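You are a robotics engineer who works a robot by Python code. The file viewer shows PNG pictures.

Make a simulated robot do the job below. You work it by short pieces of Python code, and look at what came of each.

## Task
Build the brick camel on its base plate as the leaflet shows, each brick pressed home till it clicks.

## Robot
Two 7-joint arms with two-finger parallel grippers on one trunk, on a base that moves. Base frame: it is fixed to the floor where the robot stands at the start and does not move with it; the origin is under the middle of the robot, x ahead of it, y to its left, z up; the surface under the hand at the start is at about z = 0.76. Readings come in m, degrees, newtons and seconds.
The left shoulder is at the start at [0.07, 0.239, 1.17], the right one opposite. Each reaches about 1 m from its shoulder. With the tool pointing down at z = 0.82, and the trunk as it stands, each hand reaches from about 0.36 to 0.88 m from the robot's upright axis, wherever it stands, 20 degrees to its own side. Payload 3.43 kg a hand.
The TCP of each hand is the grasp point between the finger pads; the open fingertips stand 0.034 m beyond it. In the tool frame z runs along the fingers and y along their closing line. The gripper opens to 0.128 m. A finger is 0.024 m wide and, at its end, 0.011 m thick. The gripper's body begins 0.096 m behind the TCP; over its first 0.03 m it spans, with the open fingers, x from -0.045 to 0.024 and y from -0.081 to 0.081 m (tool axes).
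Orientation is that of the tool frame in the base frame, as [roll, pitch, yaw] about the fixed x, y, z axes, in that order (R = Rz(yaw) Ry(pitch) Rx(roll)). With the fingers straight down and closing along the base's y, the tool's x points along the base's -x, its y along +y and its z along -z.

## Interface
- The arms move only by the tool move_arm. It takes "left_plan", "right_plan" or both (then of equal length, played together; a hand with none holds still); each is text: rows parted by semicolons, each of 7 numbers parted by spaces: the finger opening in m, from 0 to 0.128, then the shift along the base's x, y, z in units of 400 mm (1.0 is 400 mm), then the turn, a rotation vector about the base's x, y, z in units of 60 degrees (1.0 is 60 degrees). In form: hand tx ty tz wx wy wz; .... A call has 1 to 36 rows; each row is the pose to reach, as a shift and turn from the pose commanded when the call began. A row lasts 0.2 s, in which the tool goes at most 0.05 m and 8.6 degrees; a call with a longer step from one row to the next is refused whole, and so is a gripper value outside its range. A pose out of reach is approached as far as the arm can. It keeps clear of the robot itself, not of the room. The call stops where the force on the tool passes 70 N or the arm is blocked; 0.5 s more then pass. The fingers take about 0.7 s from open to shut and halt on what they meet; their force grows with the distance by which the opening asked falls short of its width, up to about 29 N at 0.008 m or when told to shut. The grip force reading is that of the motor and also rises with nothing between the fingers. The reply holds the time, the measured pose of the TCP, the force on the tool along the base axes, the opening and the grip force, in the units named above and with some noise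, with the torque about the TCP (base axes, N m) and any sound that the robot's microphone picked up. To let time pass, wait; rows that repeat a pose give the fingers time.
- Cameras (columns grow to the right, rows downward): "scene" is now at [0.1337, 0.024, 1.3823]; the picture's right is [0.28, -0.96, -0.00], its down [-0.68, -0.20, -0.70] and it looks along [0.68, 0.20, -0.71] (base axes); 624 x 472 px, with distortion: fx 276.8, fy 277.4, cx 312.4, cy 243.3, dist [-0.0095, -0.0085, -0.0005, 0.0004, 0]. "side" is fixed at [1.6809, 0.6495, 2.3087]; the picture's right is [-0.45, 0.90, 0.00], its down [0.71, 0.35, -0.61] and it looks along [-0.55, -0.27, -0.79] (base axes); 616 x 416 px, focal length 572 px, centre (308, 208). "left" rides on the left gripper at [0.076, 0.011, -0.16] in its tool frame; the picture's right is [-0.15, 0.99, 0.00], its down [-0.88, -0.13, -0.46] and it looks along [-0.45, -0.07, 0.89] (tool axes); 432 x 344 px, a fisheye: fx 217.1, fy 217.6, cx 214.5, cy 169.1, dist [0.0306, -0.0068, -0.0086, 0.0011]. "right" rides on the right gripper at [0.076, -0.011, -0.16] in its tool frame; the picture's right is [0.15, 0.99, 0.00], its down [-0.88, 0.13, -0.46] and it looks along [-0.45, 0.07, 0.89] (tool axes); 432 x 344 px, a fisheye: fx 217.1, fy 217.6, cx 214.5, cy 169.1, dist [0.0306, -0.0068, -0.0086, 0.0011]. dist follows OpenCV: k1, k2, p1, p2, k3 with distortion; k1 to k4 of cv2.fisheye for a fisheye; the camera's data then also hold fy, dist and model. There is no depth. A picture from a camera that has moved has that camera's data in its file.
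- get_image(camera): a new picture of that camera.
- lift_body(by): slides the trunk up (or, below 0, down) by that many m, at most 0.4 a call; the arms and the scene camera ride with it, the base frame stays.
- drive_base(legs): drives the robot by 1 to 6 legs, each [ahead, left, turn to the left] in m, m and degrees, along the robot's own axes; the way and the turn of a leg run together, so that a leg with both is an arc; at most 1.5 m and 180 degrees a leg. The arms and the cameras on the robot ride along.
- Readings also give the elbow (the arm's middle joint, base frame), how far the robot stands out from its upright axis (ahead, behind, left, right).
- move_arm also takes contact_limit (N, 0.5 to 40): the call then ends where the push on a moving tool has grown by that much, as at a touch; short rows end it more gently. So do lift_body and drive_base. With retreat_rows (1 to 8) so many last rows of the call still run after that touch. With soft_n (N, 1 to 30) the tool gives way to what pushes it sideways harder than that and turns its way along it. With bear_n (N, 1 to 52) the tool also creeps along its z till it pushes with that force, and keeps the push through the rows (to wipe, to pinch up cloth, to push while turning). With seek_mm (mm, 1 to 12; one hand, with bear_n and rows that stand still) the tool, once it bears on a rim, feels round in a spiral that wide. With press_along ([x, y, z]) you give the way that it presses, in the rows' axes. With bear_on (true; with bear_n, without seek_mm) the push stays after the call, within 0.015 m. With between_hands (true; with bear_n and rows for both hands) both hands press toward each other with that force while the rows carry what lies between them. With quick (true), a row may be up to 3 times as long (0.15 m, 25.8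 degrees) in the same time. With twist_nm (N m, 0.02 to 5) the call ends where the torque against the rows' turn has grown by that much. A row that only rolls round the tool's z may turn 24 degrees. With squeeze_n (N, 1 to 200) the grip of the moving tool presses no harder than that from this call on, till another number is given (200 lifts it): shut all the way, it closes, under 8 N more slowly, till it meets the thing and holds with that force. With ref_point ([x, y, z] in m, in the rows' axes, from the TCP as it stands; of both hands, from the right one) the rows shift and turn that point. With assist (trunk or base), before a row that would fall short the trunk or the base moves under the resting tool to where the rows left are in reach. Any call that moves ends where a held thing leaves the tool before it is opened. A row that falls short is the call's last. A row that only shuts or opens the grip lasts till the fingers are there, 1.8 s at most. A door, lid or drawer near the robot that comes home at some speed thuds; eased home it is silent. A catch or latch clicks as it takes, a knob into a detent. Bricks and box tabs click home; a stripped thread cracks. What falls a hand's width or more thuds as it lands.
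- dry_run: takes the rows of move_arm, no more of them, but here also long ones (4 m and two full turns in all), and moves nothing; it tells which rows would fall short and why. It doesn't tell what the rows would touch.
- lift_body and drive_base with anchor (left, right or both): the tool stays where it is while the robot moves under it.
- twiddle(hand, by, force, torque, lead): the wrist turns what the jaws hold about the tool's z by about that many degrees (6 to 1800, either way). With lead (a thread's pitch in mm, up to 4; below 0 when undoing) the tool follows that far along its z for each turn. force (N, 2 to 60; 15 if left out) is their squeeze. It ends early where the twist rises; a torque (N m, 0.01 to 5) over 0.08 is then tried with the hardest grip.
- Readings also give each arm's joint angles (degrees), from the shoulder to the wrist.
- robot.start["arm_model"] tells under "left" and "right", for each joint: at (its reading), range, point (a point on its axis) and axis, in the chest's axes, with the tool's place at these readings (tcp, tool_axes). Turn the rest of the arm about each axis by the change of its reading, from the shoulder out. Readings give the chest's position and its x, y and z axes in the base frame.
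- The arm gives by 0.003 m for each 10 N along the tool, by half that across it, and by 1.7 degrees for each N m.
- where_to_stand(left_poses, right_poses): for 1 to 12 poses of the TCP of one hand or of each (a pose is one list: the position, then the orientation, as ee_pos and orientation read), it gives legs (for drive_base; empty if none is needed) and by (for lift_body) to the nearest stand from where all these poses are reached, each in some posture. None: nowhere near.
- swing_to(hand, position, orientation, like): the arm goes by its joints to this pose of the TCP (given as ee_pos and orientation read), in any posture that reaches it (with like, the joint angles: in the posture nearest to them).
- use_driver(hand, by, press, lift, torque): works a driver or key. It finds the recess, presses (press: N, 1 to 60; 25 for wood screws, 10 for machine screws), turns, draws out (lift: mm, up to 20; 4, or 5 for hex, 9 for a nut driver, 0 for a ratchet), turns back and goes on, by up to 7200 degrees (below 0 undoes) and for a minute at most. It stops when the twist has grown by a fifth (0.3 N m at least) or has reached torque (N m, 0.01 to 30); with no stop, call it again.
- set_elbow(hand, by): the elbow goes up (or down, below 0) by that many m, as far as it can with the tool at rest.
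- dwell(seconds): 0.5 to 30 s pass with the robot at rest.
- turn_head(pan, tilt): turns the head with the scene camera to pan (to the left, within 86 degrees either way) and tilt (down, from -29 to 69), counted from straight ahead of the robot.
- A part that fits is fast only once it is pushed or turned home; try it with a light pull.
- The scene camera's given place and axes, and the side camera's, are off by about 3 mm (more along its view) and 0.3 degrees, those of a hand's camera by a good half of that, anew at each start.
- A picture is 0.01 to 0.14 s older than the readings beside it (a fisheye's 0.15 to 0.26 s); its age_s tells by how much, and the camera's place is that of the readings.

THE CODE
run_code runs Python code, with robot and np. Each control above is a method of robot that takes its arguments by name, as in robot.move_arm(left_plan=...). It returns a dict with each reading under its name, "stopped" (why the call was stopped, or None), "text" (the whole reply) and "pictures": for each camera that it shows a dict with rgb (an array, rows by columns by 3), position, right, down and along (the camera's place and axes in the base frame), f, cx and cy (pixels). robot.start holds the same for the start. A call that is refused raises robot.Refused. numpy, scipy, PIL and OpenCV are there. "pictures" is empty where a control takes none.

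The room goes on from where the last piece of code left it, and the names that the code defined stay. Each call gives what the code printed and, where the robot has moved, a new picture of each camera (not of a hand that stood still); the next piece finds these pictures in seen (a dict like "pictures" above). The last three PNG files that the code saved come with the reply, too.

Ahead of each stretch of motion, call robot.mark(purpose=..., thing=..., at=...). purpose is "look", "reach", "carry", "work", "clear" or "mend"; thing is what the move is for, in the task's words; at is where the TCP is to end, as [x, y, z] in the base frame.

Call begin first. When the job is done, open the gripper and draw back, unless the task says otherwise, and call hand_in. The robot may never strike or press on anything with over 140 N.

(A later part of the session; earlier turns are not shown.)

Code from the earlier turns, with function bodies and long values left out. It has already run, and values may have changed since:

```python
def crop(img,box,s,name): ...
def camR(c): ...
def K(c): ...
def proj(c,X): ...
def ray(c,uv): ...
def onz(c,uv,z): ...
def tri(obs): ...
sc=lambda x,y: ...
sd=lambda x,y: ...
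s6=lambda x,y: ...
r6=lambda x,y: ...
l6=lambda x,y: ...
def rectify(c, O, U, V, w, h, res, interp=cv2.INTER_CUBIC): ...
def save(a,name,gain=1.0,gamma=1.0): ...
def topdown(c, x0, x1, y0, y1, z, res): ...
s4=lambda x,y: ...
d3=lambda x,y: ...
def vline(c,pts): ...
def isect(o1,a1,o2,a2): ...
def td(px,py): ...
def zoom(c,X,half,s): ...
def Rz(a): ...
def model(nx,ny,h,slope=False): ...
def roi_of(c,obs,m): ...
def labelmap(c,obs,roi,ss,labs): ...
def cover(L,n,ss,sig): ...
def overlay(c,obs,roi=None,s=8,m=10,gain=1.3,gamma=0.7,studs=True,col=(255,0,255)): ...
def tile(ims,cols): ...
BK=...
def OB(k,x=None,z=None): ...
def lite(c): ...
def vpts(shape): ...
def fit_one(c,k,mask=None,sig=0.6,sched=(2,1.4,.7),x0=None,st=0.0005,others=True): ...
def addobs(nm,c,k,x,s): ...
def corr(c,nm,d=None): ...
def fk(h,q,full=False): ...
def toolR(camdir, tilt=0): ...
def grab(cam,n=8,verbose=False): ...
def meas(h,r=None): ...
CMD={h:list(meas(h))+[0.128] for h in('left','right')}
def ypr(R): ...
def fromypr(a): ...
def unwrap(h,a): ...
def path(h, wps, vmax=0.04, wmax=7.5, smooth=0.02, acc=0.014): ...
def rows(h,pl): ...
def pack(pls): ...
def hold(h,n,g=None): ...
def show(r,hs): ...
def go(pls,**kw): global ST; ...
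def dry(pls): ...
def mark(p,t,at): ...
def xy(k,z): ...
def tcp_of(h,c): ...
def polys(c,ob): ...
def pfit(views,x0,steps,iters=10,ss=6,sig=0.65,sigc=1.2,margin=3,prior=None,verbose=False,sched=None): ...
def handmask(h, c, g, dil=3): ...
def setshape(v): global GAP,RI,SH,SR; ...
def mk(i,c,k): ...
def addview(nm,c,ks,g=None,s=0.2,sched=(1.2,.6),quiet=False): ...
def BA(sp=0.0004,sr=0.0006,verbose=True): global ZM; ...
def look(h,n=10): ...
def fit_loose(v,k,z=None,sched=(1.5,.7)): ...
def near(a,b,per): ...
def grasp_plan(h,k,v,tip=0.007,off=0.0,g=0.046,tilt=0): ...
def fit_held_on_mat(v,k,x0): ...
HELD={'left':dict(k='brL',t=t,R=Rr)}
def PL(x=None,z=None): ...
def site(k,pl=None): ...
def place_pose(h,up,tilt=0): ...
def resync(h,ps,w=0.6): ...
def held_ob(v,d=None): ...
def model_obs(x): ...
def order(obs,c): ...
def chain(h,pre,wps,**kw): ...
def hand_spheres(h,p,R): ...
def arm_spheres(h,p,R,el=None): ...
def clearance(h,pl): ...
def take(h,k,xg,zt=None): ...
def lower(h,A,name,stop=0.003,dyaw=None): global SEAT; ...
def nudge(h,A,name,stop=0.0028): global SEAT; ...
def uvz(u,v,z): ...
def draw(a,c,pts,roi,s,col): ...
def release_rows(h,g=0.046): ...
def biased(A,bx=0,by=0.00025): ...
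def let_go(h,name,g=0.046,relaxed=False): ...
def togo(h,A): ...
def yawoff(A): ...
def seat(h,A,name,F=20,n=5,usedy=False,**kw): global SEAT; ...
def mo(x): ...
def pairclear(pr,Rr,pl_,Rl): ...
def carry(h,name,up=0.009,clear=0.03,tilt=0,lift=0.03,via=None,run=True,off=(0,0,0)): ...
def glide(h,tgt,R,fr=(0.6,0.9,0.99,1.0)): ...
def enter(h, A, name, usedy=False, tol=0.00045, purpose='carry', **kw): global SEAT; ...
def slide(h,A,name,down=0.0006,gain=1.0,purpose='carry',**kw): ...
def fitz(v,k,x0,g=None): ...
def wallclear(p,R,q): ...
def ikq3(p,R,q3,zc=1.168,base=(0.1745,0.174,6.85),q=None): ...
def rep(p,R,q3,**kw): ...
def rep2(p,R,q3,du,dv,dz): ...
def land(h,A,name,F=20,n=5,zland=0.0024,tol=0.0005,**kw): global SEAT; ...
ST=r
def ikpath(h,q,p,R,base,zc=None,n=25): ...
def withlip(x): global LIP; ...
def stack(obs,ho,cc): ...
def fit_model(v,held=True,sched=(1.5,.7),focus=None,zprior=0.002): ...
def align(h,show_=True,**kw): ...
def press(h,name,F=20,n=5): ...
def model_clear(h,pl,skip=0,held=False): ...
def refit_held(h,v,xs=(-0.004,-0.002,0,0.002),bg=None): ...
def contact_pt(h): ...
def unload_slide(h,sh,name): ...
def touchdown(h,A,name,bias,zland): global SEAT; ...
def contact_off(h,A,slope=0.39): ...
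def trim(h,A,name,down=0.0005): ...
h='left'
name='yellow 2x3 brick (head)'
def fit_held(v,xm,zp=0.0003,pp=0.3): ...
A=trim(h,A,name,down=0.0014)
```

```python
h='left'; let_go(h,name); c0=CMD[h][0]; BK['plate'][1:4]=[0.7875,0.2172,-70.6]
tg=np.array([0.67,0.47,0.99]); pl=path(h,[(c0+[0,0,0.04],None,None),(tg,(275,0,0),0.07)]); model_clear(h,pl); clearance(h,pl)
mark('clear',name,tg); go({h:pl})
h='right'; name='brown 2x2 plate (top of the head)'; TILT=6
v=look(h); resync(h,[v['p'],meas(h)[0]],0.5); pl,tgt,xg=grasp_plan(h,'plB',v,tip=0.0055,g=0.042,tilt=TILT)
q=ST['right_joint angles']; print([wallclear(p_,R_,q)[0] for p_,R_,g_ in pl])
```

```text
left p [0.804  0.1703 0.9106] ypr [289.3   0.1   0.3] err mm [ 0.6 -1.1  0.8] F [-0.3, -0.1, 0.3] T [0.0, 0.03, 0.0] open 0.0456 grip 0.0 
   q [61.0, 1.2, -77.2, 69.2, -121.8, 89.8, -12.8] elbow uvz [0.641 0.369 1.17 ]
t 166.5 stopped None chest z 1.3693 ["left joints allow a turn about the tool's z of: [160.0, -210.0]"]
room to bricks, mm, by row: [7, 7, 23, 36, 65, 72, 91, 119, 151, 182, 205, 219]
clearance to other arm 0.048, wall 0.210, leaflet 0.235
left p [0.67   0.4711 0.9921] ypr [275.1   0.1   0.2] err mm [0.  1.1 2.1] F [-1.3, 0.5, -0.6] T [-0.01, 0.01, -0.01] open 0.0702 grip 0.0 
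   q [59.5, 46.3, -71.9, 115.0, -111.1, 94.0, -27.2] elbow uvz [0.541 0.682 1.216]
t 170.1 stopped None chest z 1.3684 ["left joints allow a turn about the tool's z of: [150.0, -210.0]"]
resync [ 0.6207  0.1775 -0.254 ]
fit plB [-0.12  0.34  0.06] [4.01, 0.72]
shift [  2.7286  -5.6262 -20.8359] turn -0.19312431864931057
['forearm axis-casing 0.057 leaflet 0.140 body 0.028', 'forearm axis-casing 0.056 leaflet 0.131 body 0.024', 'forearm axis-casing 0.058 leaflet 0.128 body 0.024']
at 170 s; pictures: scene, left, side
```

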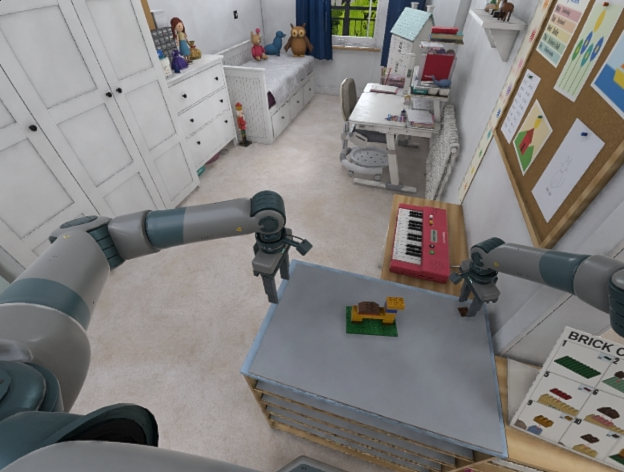

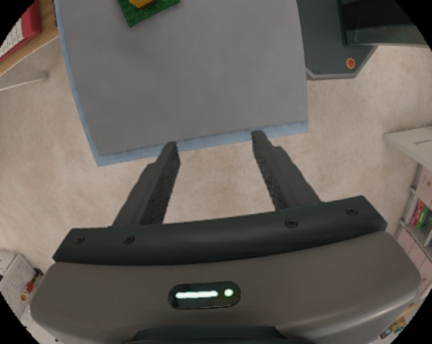

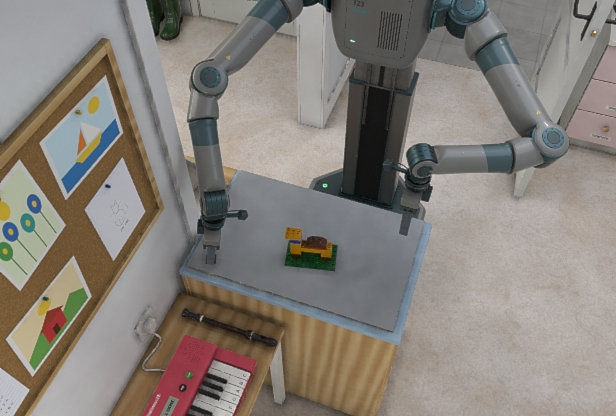

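```python
mark('reach',name,tgt-[0,0,0.003]); r=go({h:pl}); R=CMD[h][1]; c0=CMD[h][0].copy()
pl=[(c0-[0,0,z],R,0.042) for z in(0.002,0.0035,0.005,0.0062,0.0074,0.0086)]
r=go({h:pl},contact_limit=2.5)
vt=look(h); print(vt['p']); x,t0=fitz(vt,'plB',xg)
save(overlay(vt['cc'],[OB('plB',x[:3],x[3])],s=8,m=22,gain=2),'a.png')
```

```text
right p [ 0.9416 -0.0569  0.8101] ypr [118.8   6.   -0.2] err mm [2.4 0.8 2.6] F [-0.5, 0.8, -0.4] T [-0.02, 0.01, -0.02] open 0.0426 grip 0.0 
   q [72.5, 23.6, -115.4, 47.4, -87.1, 55.4, -83.5] elbow uvz [ 0.644 -0.229  1.232]
t 171.2 stopped None chest z 1.3684 ["right joints allow a turn about the tool's z of: [260.0, -80.0]"]
right p [ 0.9415 -0.0573  0.8047] ypr [118.8   6.   -0.1] err mm [2.3 0.4 5.8] F [-1.1, 0.6, 2.0] T [0.02, 0.13, 0.0] open 0.043 grip 0.1 
   q [71.9, 23.2, -115.3, 46.5, -87.1, 55.2, -83.9] elbow uvz [ 0.646 -0.228  1.228]
t 172.7 stopped stopped in row 5 (right hand): the force on the tool changed by as much as was asked; the commanded pose now lies on the row's line, as far along as the tool got chest z 1.3684 ["right joints allow a turn about the tool's z of: [260.0, -80.0]", "stopped in row 5 (right hand): the force on the tool changed by as much as was asked; the commanded pose now lies on the row's line, as far along as the tool got"]
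[ 0.9396 -0.0592  0.8053]
in tool [ 4.29 -0.58 30.51] sd z 0.30416708980477897 [5.18, 1.19]
at 173 s; pictures: scene, right, side, a.png
```

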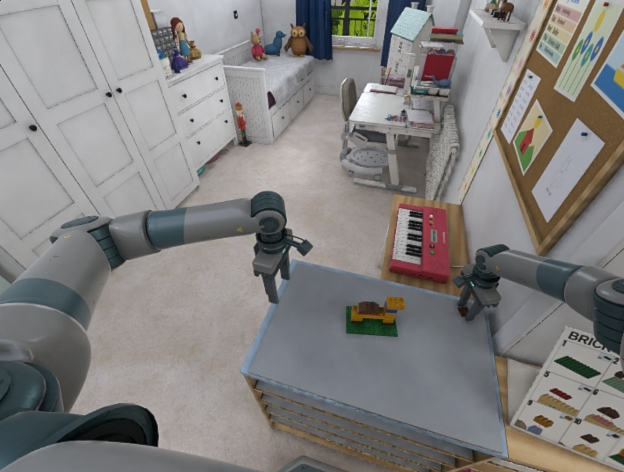

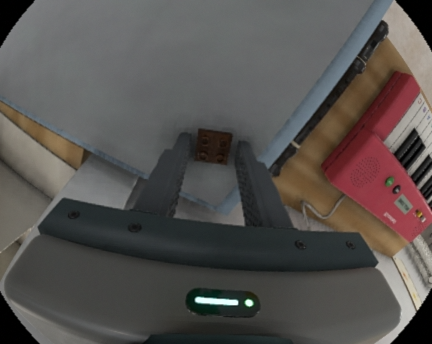

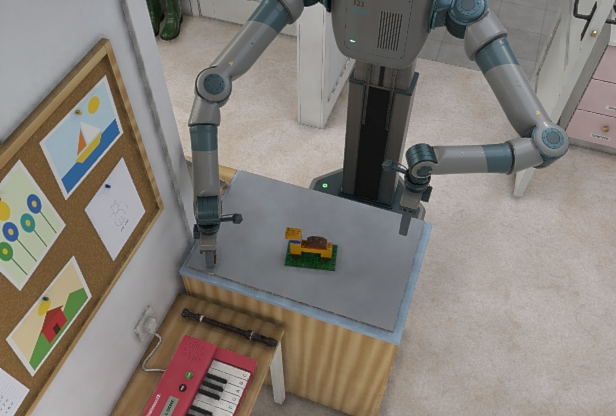

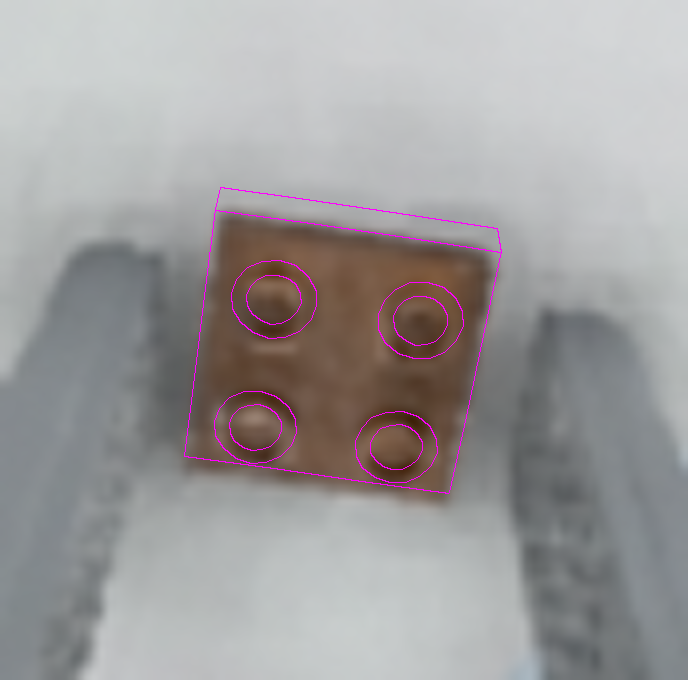

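```python
zmat=vt['p'][2]-0.0352; m=handmask(h,vt['c'],0.042,dil=1); cc=vt['cc']
x0=np.array([*(vt['p']+vt['R']@[-0.0005,-0.0005,0.0352])[:2],xg[2]])
x,sd_,rms=pfit([(lambda x:(cc,[OB('plB',x,zmat)]),m,['plB'])],x0,[3e-4,3e-4,1],sched=[.7]); t0=(OB('plB',x,zmat)['p']-vt['p'])@vt['R']; print(t0*1000,rms)
save(overlay(cc,[OB('plB',x,zmat)],s=8,m=22,gain=2),'a.png')
```

```text
[ 0.2752 -0.146  35.361 ] [4.38, 0.9]
at 173 s; pictures: a.png
```

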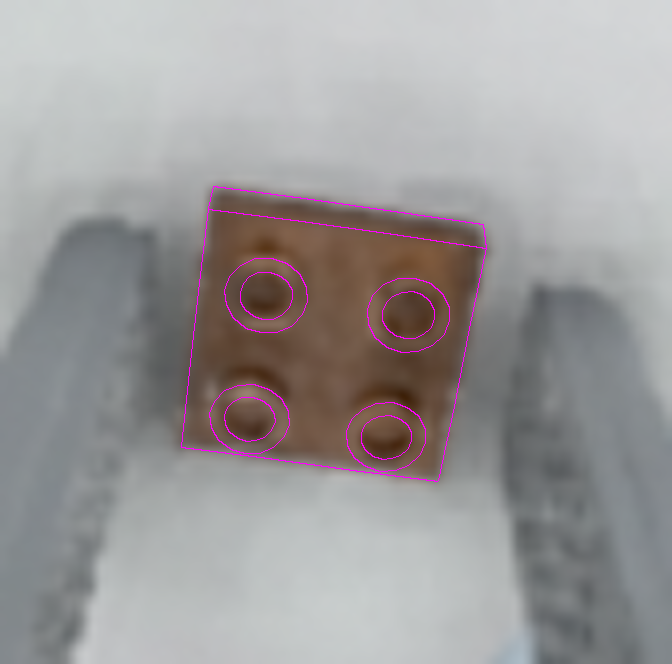

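```python
CMD[h][0]=np.array([0.9408,-0.0578,0.8040]); d=vt['R']@[0,-0.0007,0]; tg=CMD[h][0]+[d[0],d[1],0.0019]
mark('reach',name,tg); r=go({h:[(tg,R,0.042),(tg,R,0.0)]})
v=look(h); x0=np.array([*(v['p']+v['R']@[0,0.0007,0.0365])[:2],xg[2]])
v=take(h,'plB',x0,zt=0.0362)
```

```text
right p [ 0.9404 -0.058   0.8063] ypr [118.8   6.   -0.1] err mm [0.2 0.1 0.4] F [-0.1, 0.3, -0.5] T [0.0, -0.03, -0.04] open 0.0312 grip 28.9 
   q [72.2, 23.5, -115.4, 47.1, -87.2, 55.3, -83.5] elbow uvz [ 0.645 -0.23   1.231]
t 173.4 stopped None chest z 1.3684 ["right joints allow a turn about the tool's z of: [260.0, -80.0]"]
cam tcp - cmd [-1.27 -0.74  0.89] read [0.21 0.14 0.4 ]
moved [ 0.06 -0.13  0.66] in tool [-0.15  0.69 36.42] rel yaw 89.33 [5.03, 1.1]
at 173 s; pictures: scene, right, side, b.png
```

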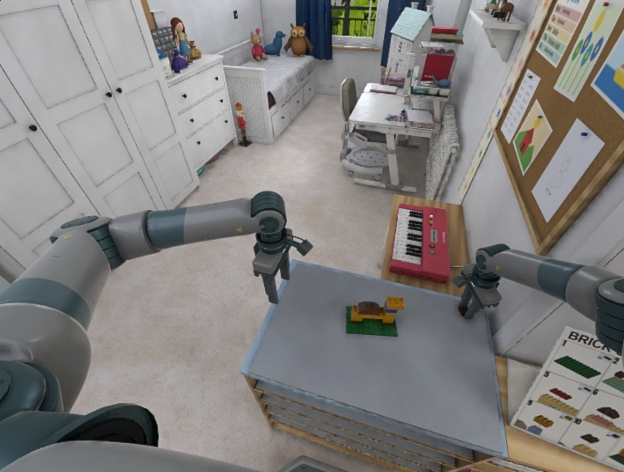

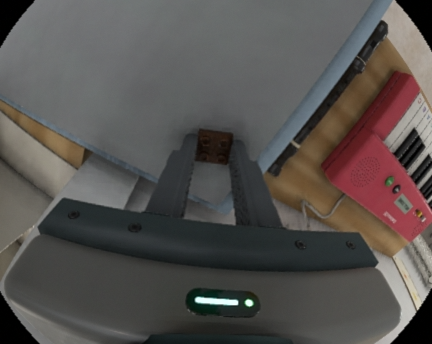

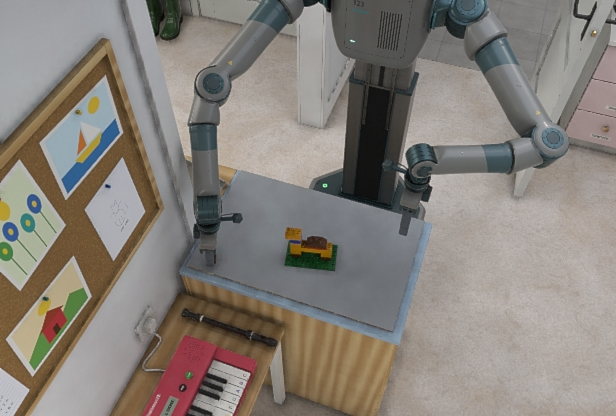

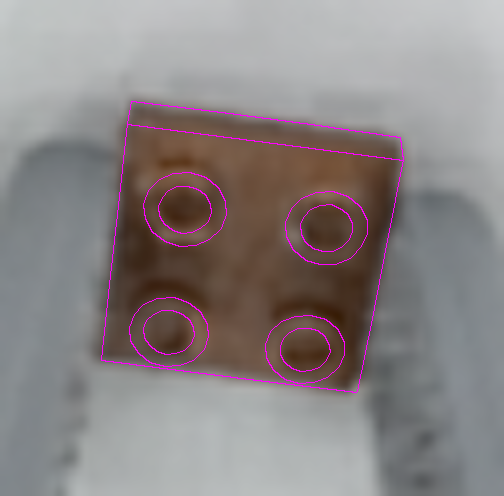

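```python
pl=carry(h,name,clear=0.02,tilt=TILT,lift=0.012,via=[(np.array([0.905,0.0,0.87]),(116,TILT,0),None),(np.array([0.85,0.09,0.955]),(112,TILT,0),None)],run=False); model_clear(h,pl,held=True)
q=ST['right_joint angles']; print([wallclear(p_,R_,q)[0][20:25] for p_,R_,g_ in pl])
mark('carry',name,pl[-1][0]); go({h:pl}); A=align(h)
```

```text
clearance to other arm 0.092, wall 0.024, leaflet 0.089
room to bricks, mm, by row: [213, 193, 166, 135, 104, 74, 48, 23, 22, 20, 12, 8, 6, 5, 5]
['0.056', '0.062', '0.072', '0.081', '0.090', '0.101', '0.117', '0.140', '0.160', '0.174', '0.178', '0.179', '0.179', '0.179', '0.179']
right p [0.8021 0.1752 0.9346] ypr [109.8   6.1   0. ] err mm [ 0.6 -0.2 -0.4] F [0.1, -0.1, 0.4] T [0.0, 0.01, -0.01] open 0.0312 grip 28.7 
   q [86.7, 14.6, -117.4, 85.6, -94.8, 66.9, -29.3] elbow uvz [ 0.683 -0.166  1.334]
t 176.7 stopped None chest z 1.3712 ["right joints allow a turn about the tool's z of: [200.0, -140.0]"]
cam tcp - cmd [-0.77  0.07  0.51] ypr [109.87   6.07   0.07]
plate [-0.27  0.72  1.52 -0.06] [0.01 0.01 0.04 0.01] [5.66, 2.05]
held [-0.01  0.05 -0.01 -0.02 -0.  ] [7.6, 1.82]
to go (plate axes) mm [-0.5  0.6 -8. ] yaw -1.2 tool yaw off -0.53
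at 177 s; pictures: scene, right, side, a.png
```

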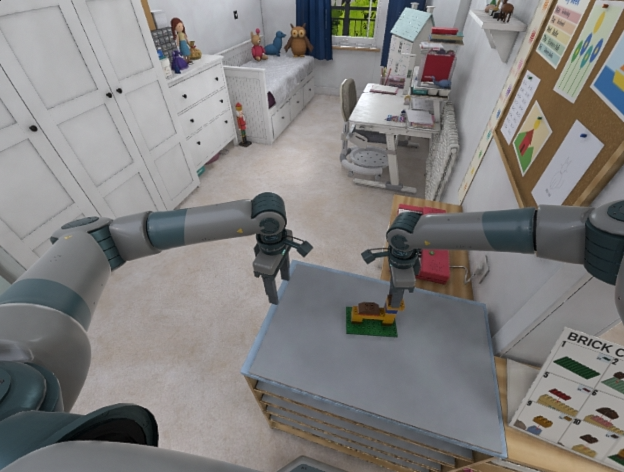

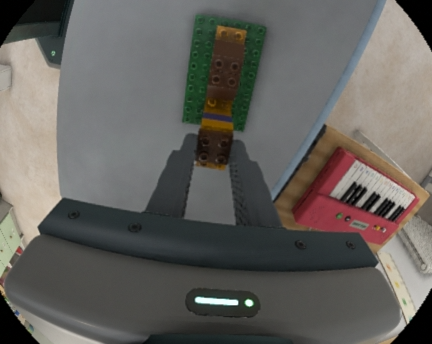

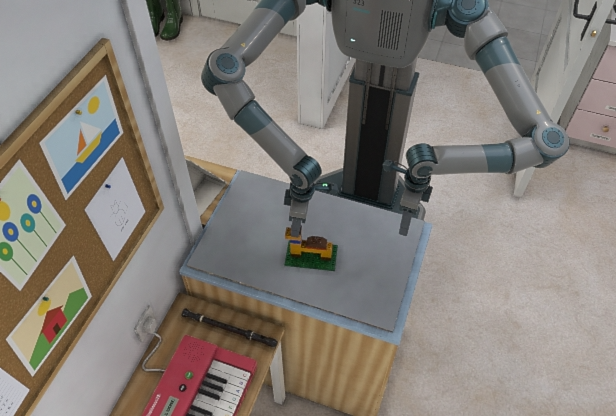

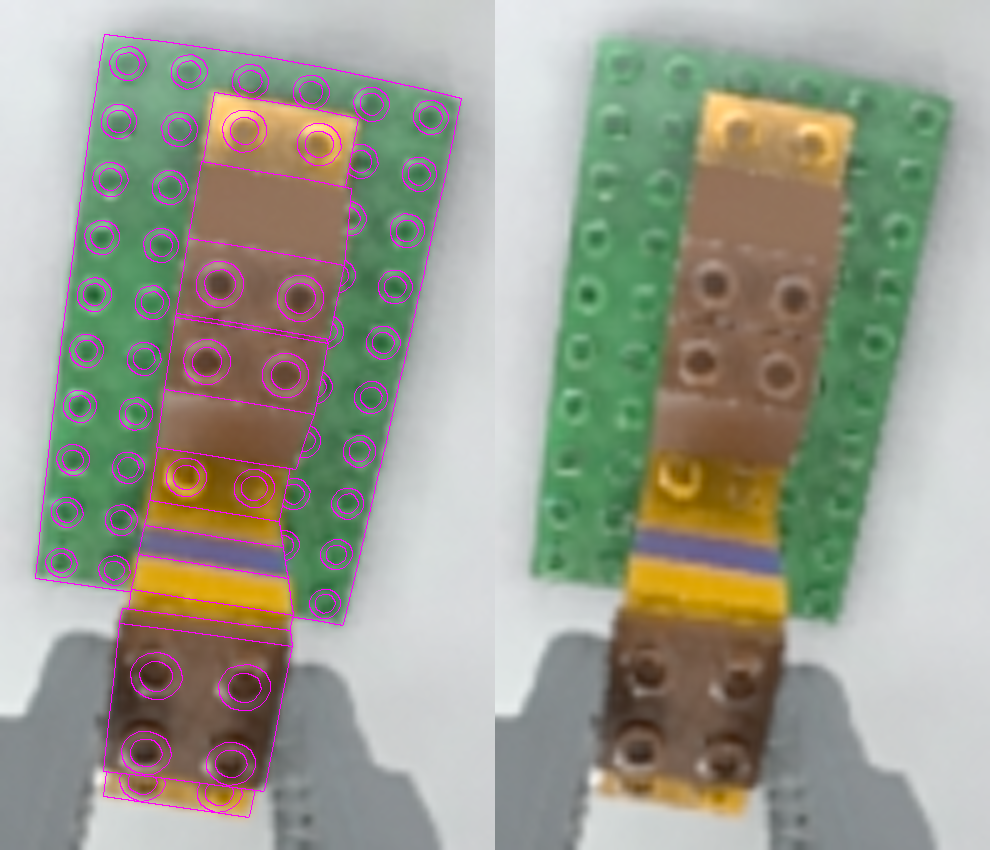

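```python
A=touchdown(h,A,name,[0.0003,0.0003],0.0018); A=contact_off(h,A,slope=0.52); print(contact_pt(h))
```

```text
right p [0.8012 0.1773 0.9294] ypr [109.3   6.3   0.1] err mm [-1.1  1.4  0.6] F [0.3, -0.7, 2.6] T [-0.07, -0.06, -0.03] open 0.0312 grip 29.7 
   q [86.2, 14.3, -117.5, 84.9, -95.0, 66.8, -28.9] elbow uvz [ 0.683 -0.166  1.33 ]
t 177.9 stopped None chest z 1.3713 ["right joints allow a turn about the tool's z of: [200.0, -140.0]"]
cam tcp - cmd [-1.88  0.08  1.42] ypr [109.29   6.26   0.08]
plate [-0.62  0.03  1.34 -0.07] [0.01 0.01 0.03 0.01] [5.91, 1.93]
held [-0.06  0.07 -0.    0.01 -0.  ] [7.78, 1.58]
to go (plate axes) mm [ 0.44  0.2  -2.9 ] yaw -0.6 tool yaw off 0.04
>> at touch, off [0.64 0.6 ] Fz 2.6
>> at touch, off [0.76 0.6 ] Fz 2.6
[18.5131 11.4608]
at 178 s; pictures: scene, right, side
```

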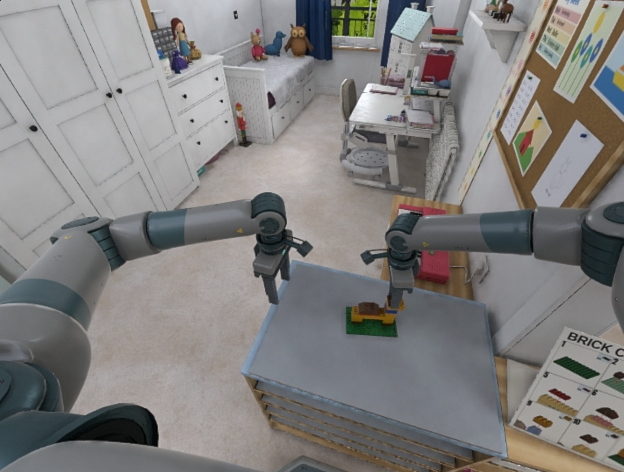

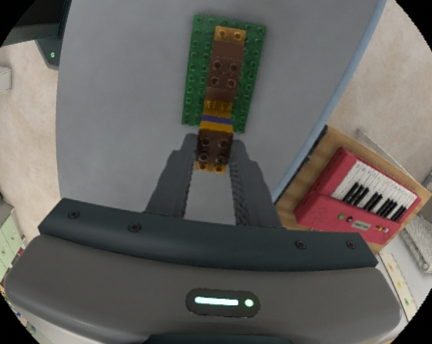

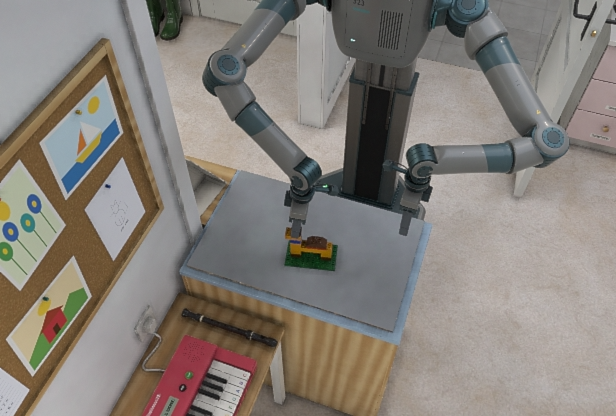

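```python
c0=CMD[h][0].copy(); R=CMD[h][1]; lat=Rz(-70.65)@[0.00095,0.0005,0]
pl=[(c0+lat*f+[0,0,z],R,0.0) for f,z in((0.5,0.0008),(1,0.0008),(1,0.0),(1,-0.0005),(1,-0.0006))]
mark('carry',name,pl[-1][0]); go({h:pl}); A=contact_off(h,align(h,show_=False),slope=0.52); print(contact_pt(h))
```

```text
right p [0.803  0.1751 0.93  ] ypr [109.4   6.3   0.1] err mm [-0.1 -0.1  1.8] F [-1.2, 0.1, 4.7] T [-0.03, -0.01, -0.04] open 0.0312 grip 29.2 
   q [86.2, 14.3, -117.4, 84.8, -94.9, 66.8, -29.2] elbow uvz [ 0.683 -0.166  1.33 ]
t 179.0 stopped None chest z 1.3712 ["right joints allow a turn about the tool's z of: [200.0, -140.0]"]
cam tcp - cmd [-1.48  1.93  0.88] ypr [109.33   6.12   0.14]
plate [-0.24  1.44  0.61 -0.13] [0.01 0.01 0.04 0.01] [6.05, 1.88]
held [-0.06  0.16  0.    0.03 -0.  ] [8.22, 1.78]
to go (plate axes) mm [-0.01 -0.56 -2.47] yaw -0.68 tool yaw off -0.06
>> at touch, off [ 0.53 -0.16] Fz 4.7
[6.5587 7.6889]
at 179 s; pictures: scene, side
```

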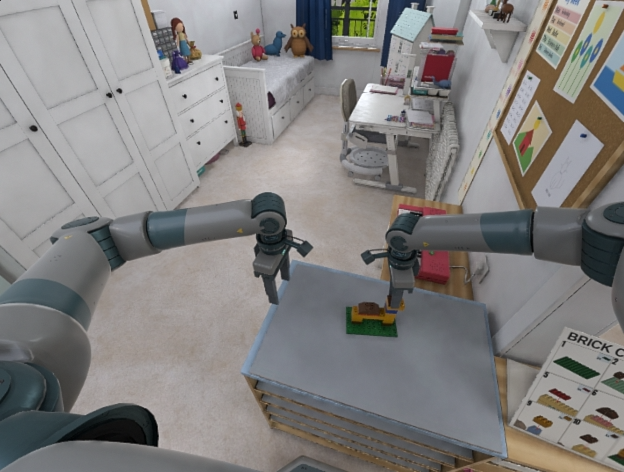

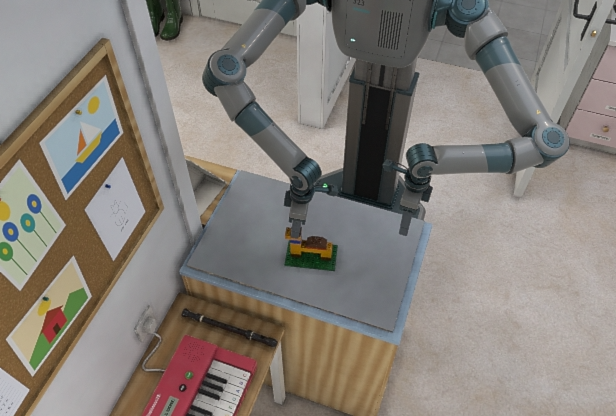

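```python
c0=CMD[h][0].copy(); lat=Rz(-70.65)@[0.0006,-0.0001,0]
pl=[(c0+lat*f+[0,0,z],R,0.0) for f,z in((0.4,0.0018),(1,0.0018),(1,0.001),(1,0.0005),(1,0.0004))]
mark('carry',name,pl[-1][0]); go({h:pl}); A=contact_off(h,align(h,show_=False),slope=0.52); print(contact_pt(h))
```

```text
right p [0.8027 0.1753 0.93  ] ypr [109.3   6.2   0.1] err mm [-0.5  0.7  1.4] F [-0.1, 1.6, 1.7] T [0.06, -0.04, -0.02] open 0.0312 grip 28.8 
   q [86.2, 14.5, -117.4, 84.9, -95.0, 66.7, -29.1] elbow uvz [ 0.685 -0.166  1.331]
t 180.1 stopped None chest z 1.3712 ["right joints allow a turn about the tool's z of: [200.0, -140.0]"]
cam tcp - cmd [-2.64 -0.09 -0.08] ypr [109.34   6.01   0.13]
plate [-1.66 -0.07  0.23  0.  ] [0.01 0.01 0.04 0.01] [5.82, 1.96]
held [ 0.    0.12 -0.01 -0.01 -0.  ] [8.16, 1.98]
to go (plate axes) mm [-1.05 -0.39 -2.29] yaw -0.59 tool yaw off 0.06
>> at touch, off [-0.42  0.01] Fz 1.7
[ 3.4063 23.9471]
at 180 s; pictures: scene, side
```

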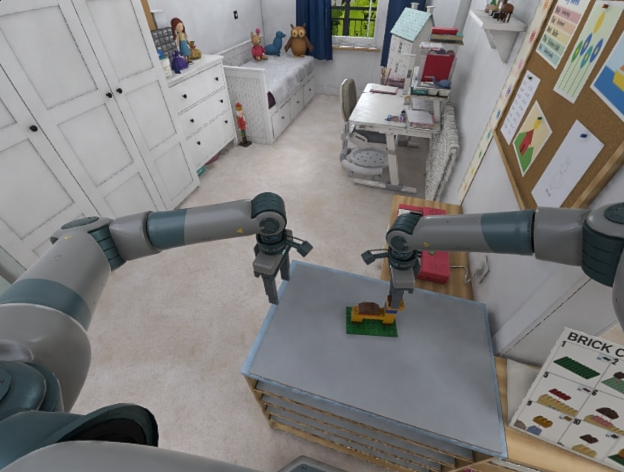

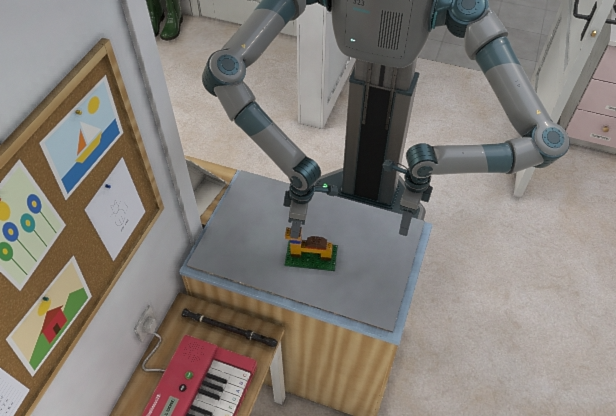

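```python
print('click',press(h,name,F=20,n=5)); print(contact_pt(h)); A3=align(h)
```

```text
right p [0.8037 0.1749 0.9253] ypr [109.2   6.3  -0.2] err mm [ 0.5  0.3 -3.3] F [-0.1, -2.8, 20.0] T [-0.05, 0.06, -0.01] open 0.0312 grip 28.8 
   q [85.6, 14.2, -117.4, 84.1, -95.4, 66.5, -29.3] elbow uvz [ 0.684 -0.164  1.325]
t 181.6 stopped None chest z 1.3717 ["right joints allow a turn about the tool's z of: [200.0, -140.0]", 'heard: click']
click True
[-7.3245 -2.4663]
cam tcp - cmd [-1.85  0.21 -3.72] ypr [109.14   6.13  -0.24]
plate [-0.43  0.11  0.66 -0.1 ] [0.01 0.01 0.03 0.01] [5.89, 2.04]
held [-0.03  0.05 -0.01  0.04  0.  ] [7.25, 1.32]
to go (plate axes) mm [-0.91 -0.26  1.76] yaw -0.49 tool yaw off 0.16
at 182 s; pictures: scene, right, side, a.png
```

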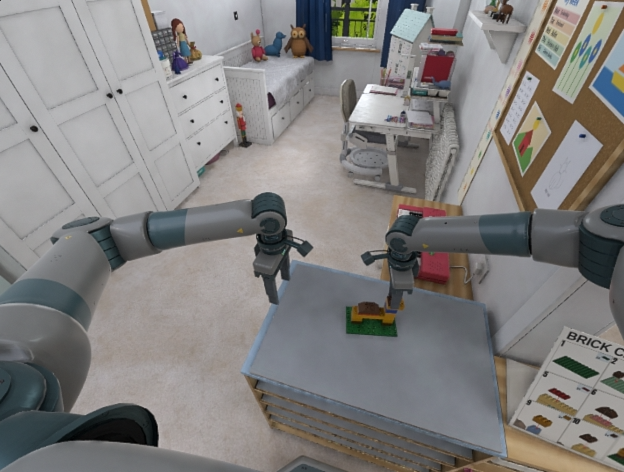

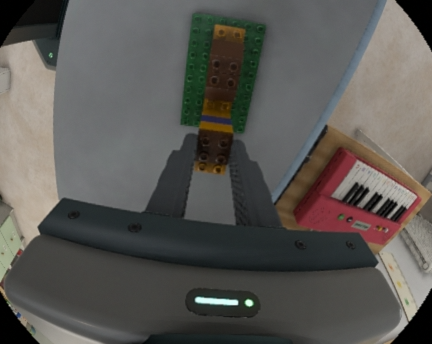

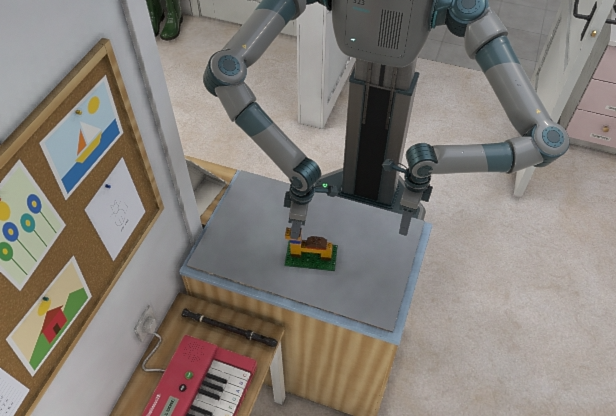

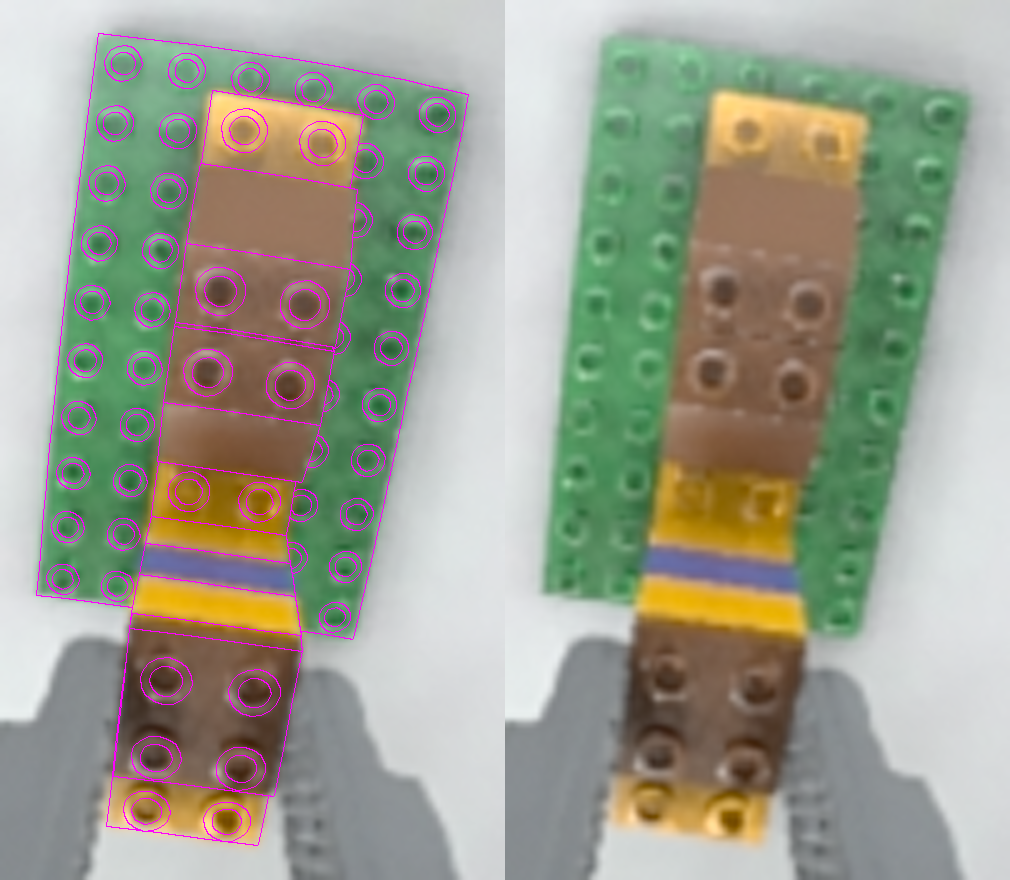

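```python
h='right'; let_go(h,name); c0=CMD[h][0]
tg=np.array([0.66,0.05,1.0]); pl=path(h,[(c0+[0,0,0.04],None,None),(tg,(115,0,0),0.07)]); model_clear(h,pl); clearance(h,pl)
mark('clear',name,tg); go({h:pl})
v=look(h); xm=fit_model(v,held=False); obs=order(model_obs(xm),v['cc']); roi=roi_of(v['cc'],obs,8)
save(tile([overlay(v['cc'],obs,roi=roi,s=7,gain=1.6),overlay(v['cc'],[],roi=roi,s=7,gain=1.6)],2),'a.png')
ims=[]
for nm in('scene','side'):
    c=corr(grab(nm,8),nm); o=order(model_obs(xm),c); roi=roi_of(c,o,8); ims+=[overlay(c,[],roi=roi,s=10,gain=1.3),overlay(c,o,roi=roi,s=10,gain=1.3,studs=False)]
save(tile(ims,2),'b.png'); print(xm)
```

```text
right p [0.8023 0.175  0.9266] ypr [109.2   5.7  -0.1] err mm [-0.9  0.4  1.9] F [-0.1, 0.2, 0.3] T [-0.03, 0.02, 0.0] open 0.0459 grip 0.1 
   q [85.8, 14.7, -117.3, 84.9, -95.5, 66.3, -29.0] elbow uvz [ 0.682 -0.169  1.329]
t 182.8 stopped None chest z 1.3721 ["right joints allow a turn about the tool's z of: [200.0, -140.0]"]
room to bricks, mm, by row: [7, 11, 29, 38, 49, 72, 98, 118, 131]
clearance to other arm 0.088, wall 0.087, leaflet 0.215
right p [0.6597 0.0495 1.0008] ypr [115.2   0.1   0.1] err mm [-0.3 -0.5  0.8] F [-0.1, -0.2, 0.8] T [0.02, -0.01, 0.0] open 0.0698 grip 0.1 
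   q [94.4, 38.5, -119.6, 125.3, -103.5, 66.4, -19.5] elbow uvz [ 0.616 -0.33   1.382]
t 185.1 stopped None chest z 1.3689 ["right joints allow a turn about the tool's z of: [200.0, -160.0]"]
plate [-1.65 -0.76 -0.3   0.26] [0.02 0.01 0.04 0.01] [5.62, 1.57]
[  0.7859   0.2164   0.7679 -70.3408]
at 185 s; pictures: scene, right, side, a.png, b.png
```

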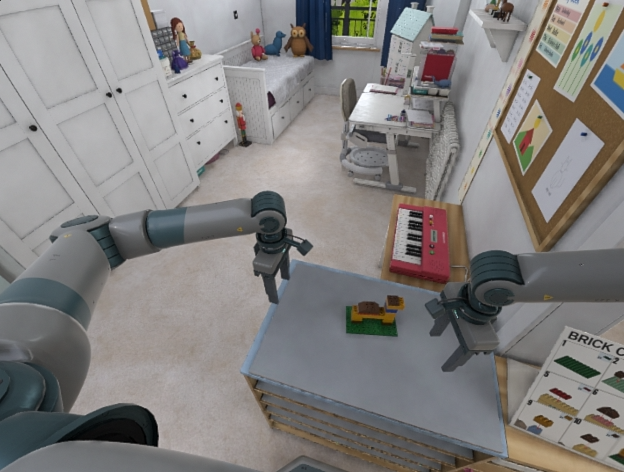

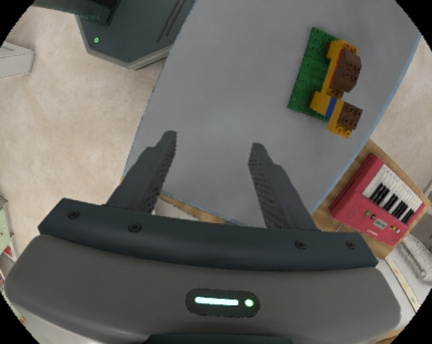

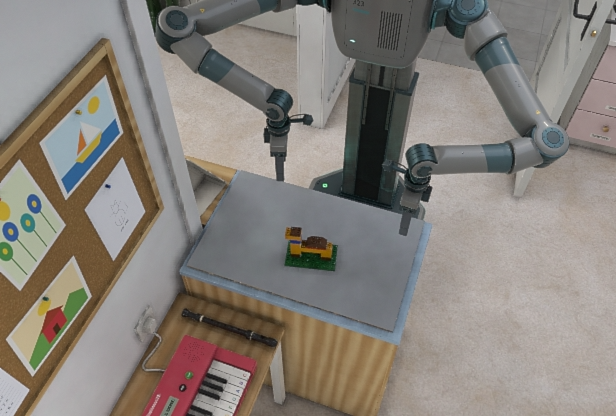

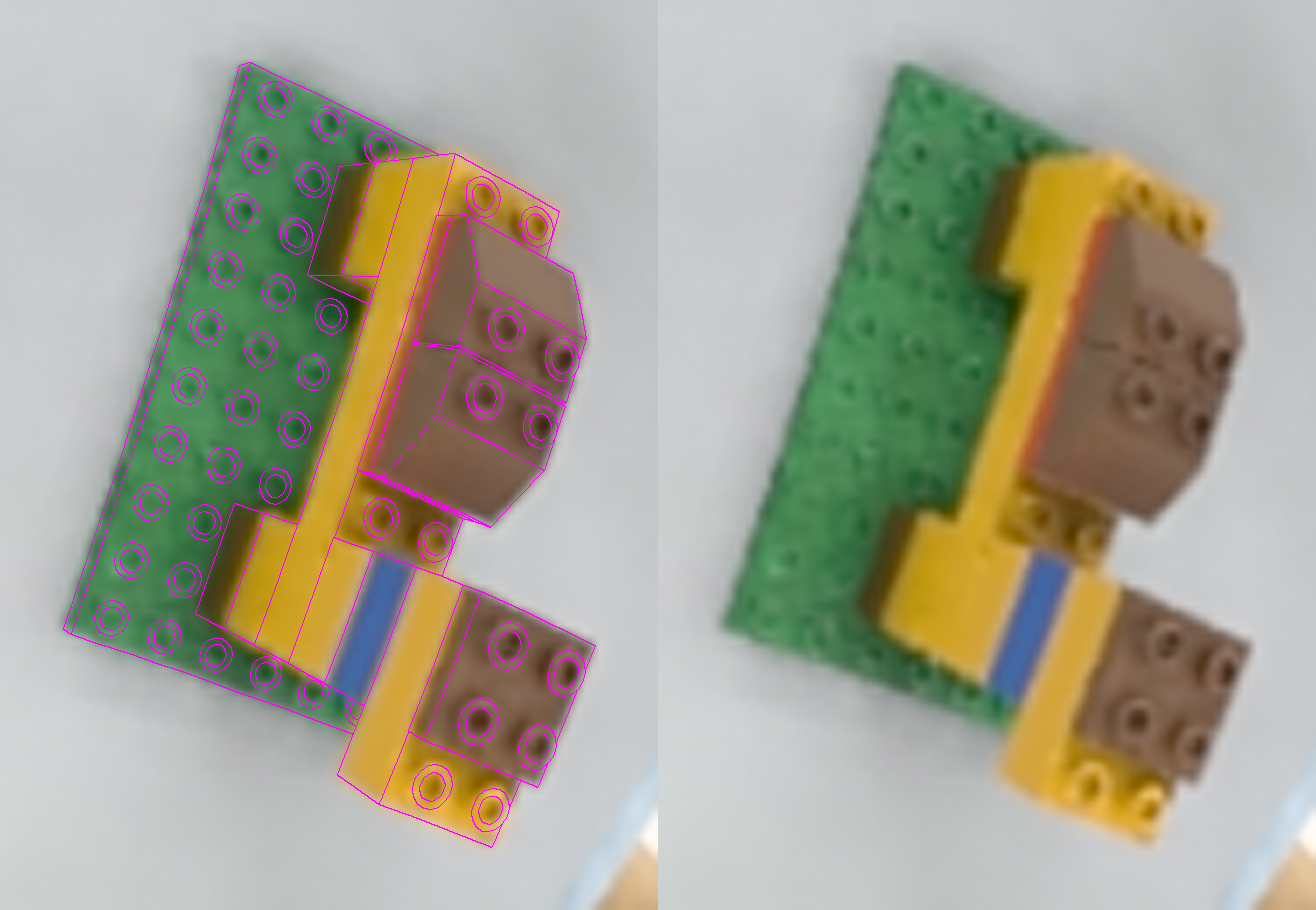

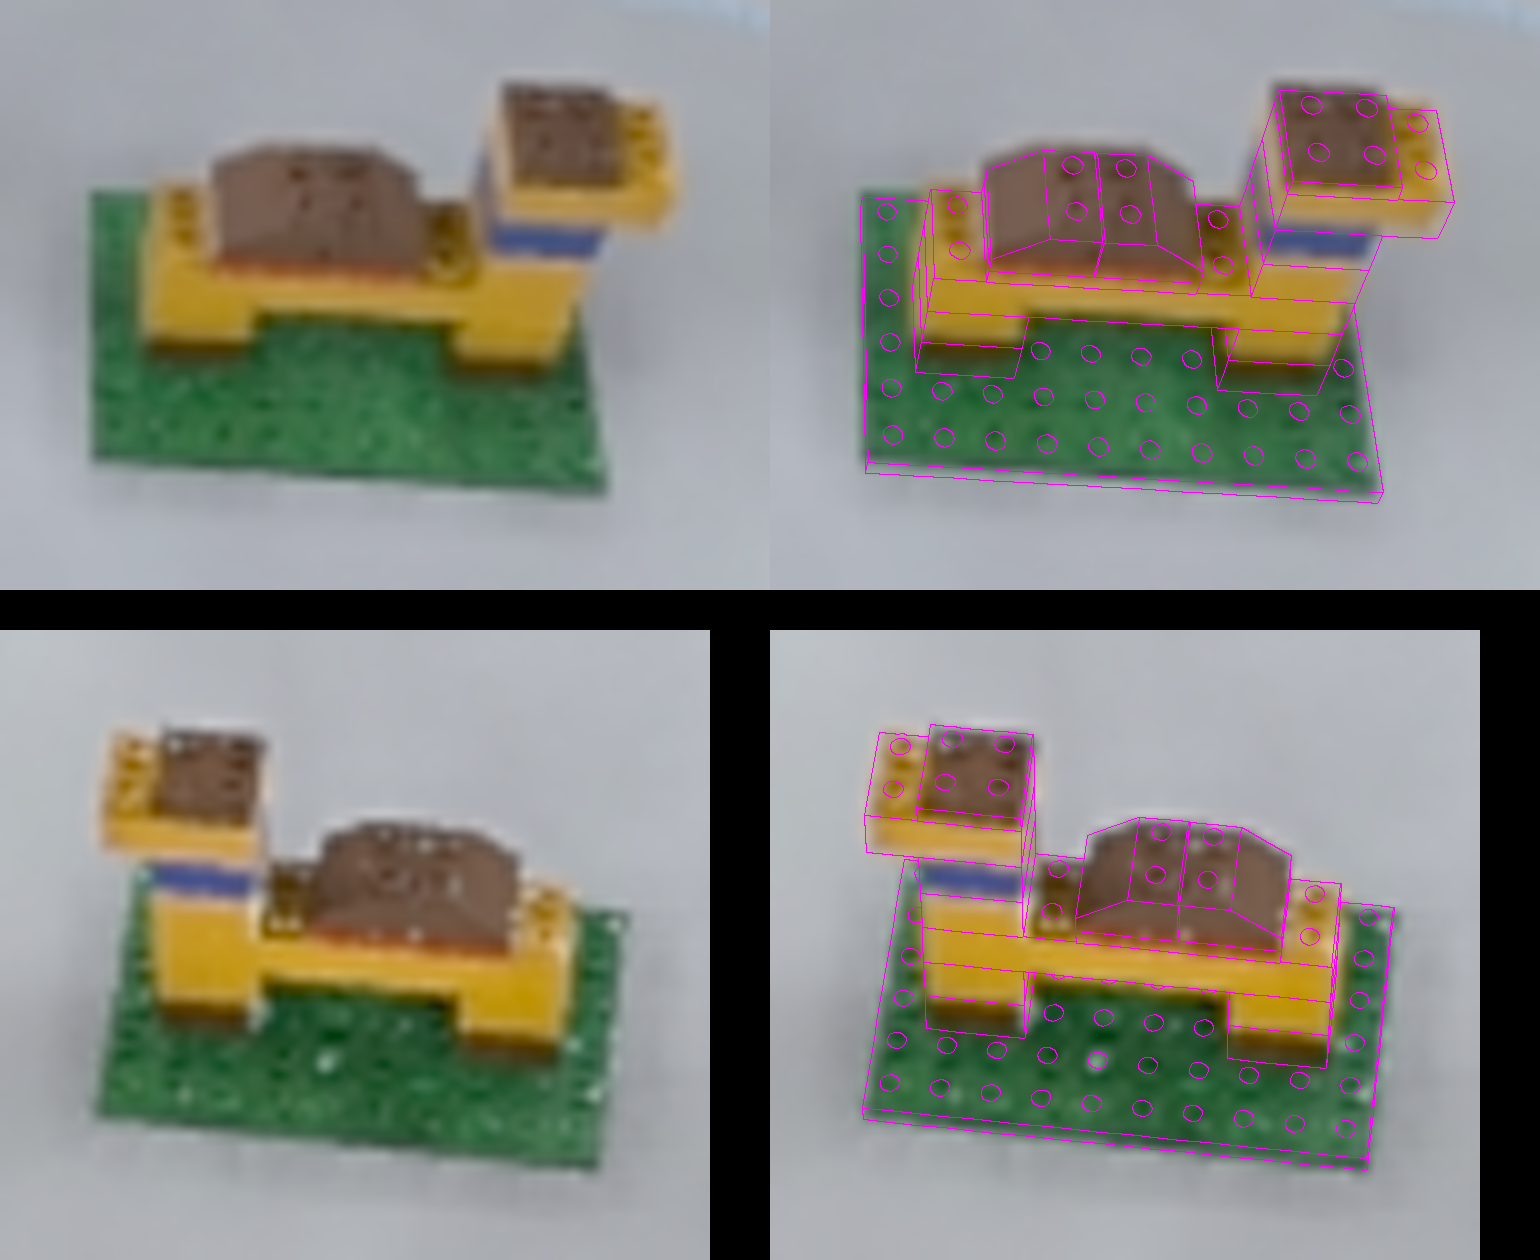

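Request:
hand_in()

```text
Handed in.
```

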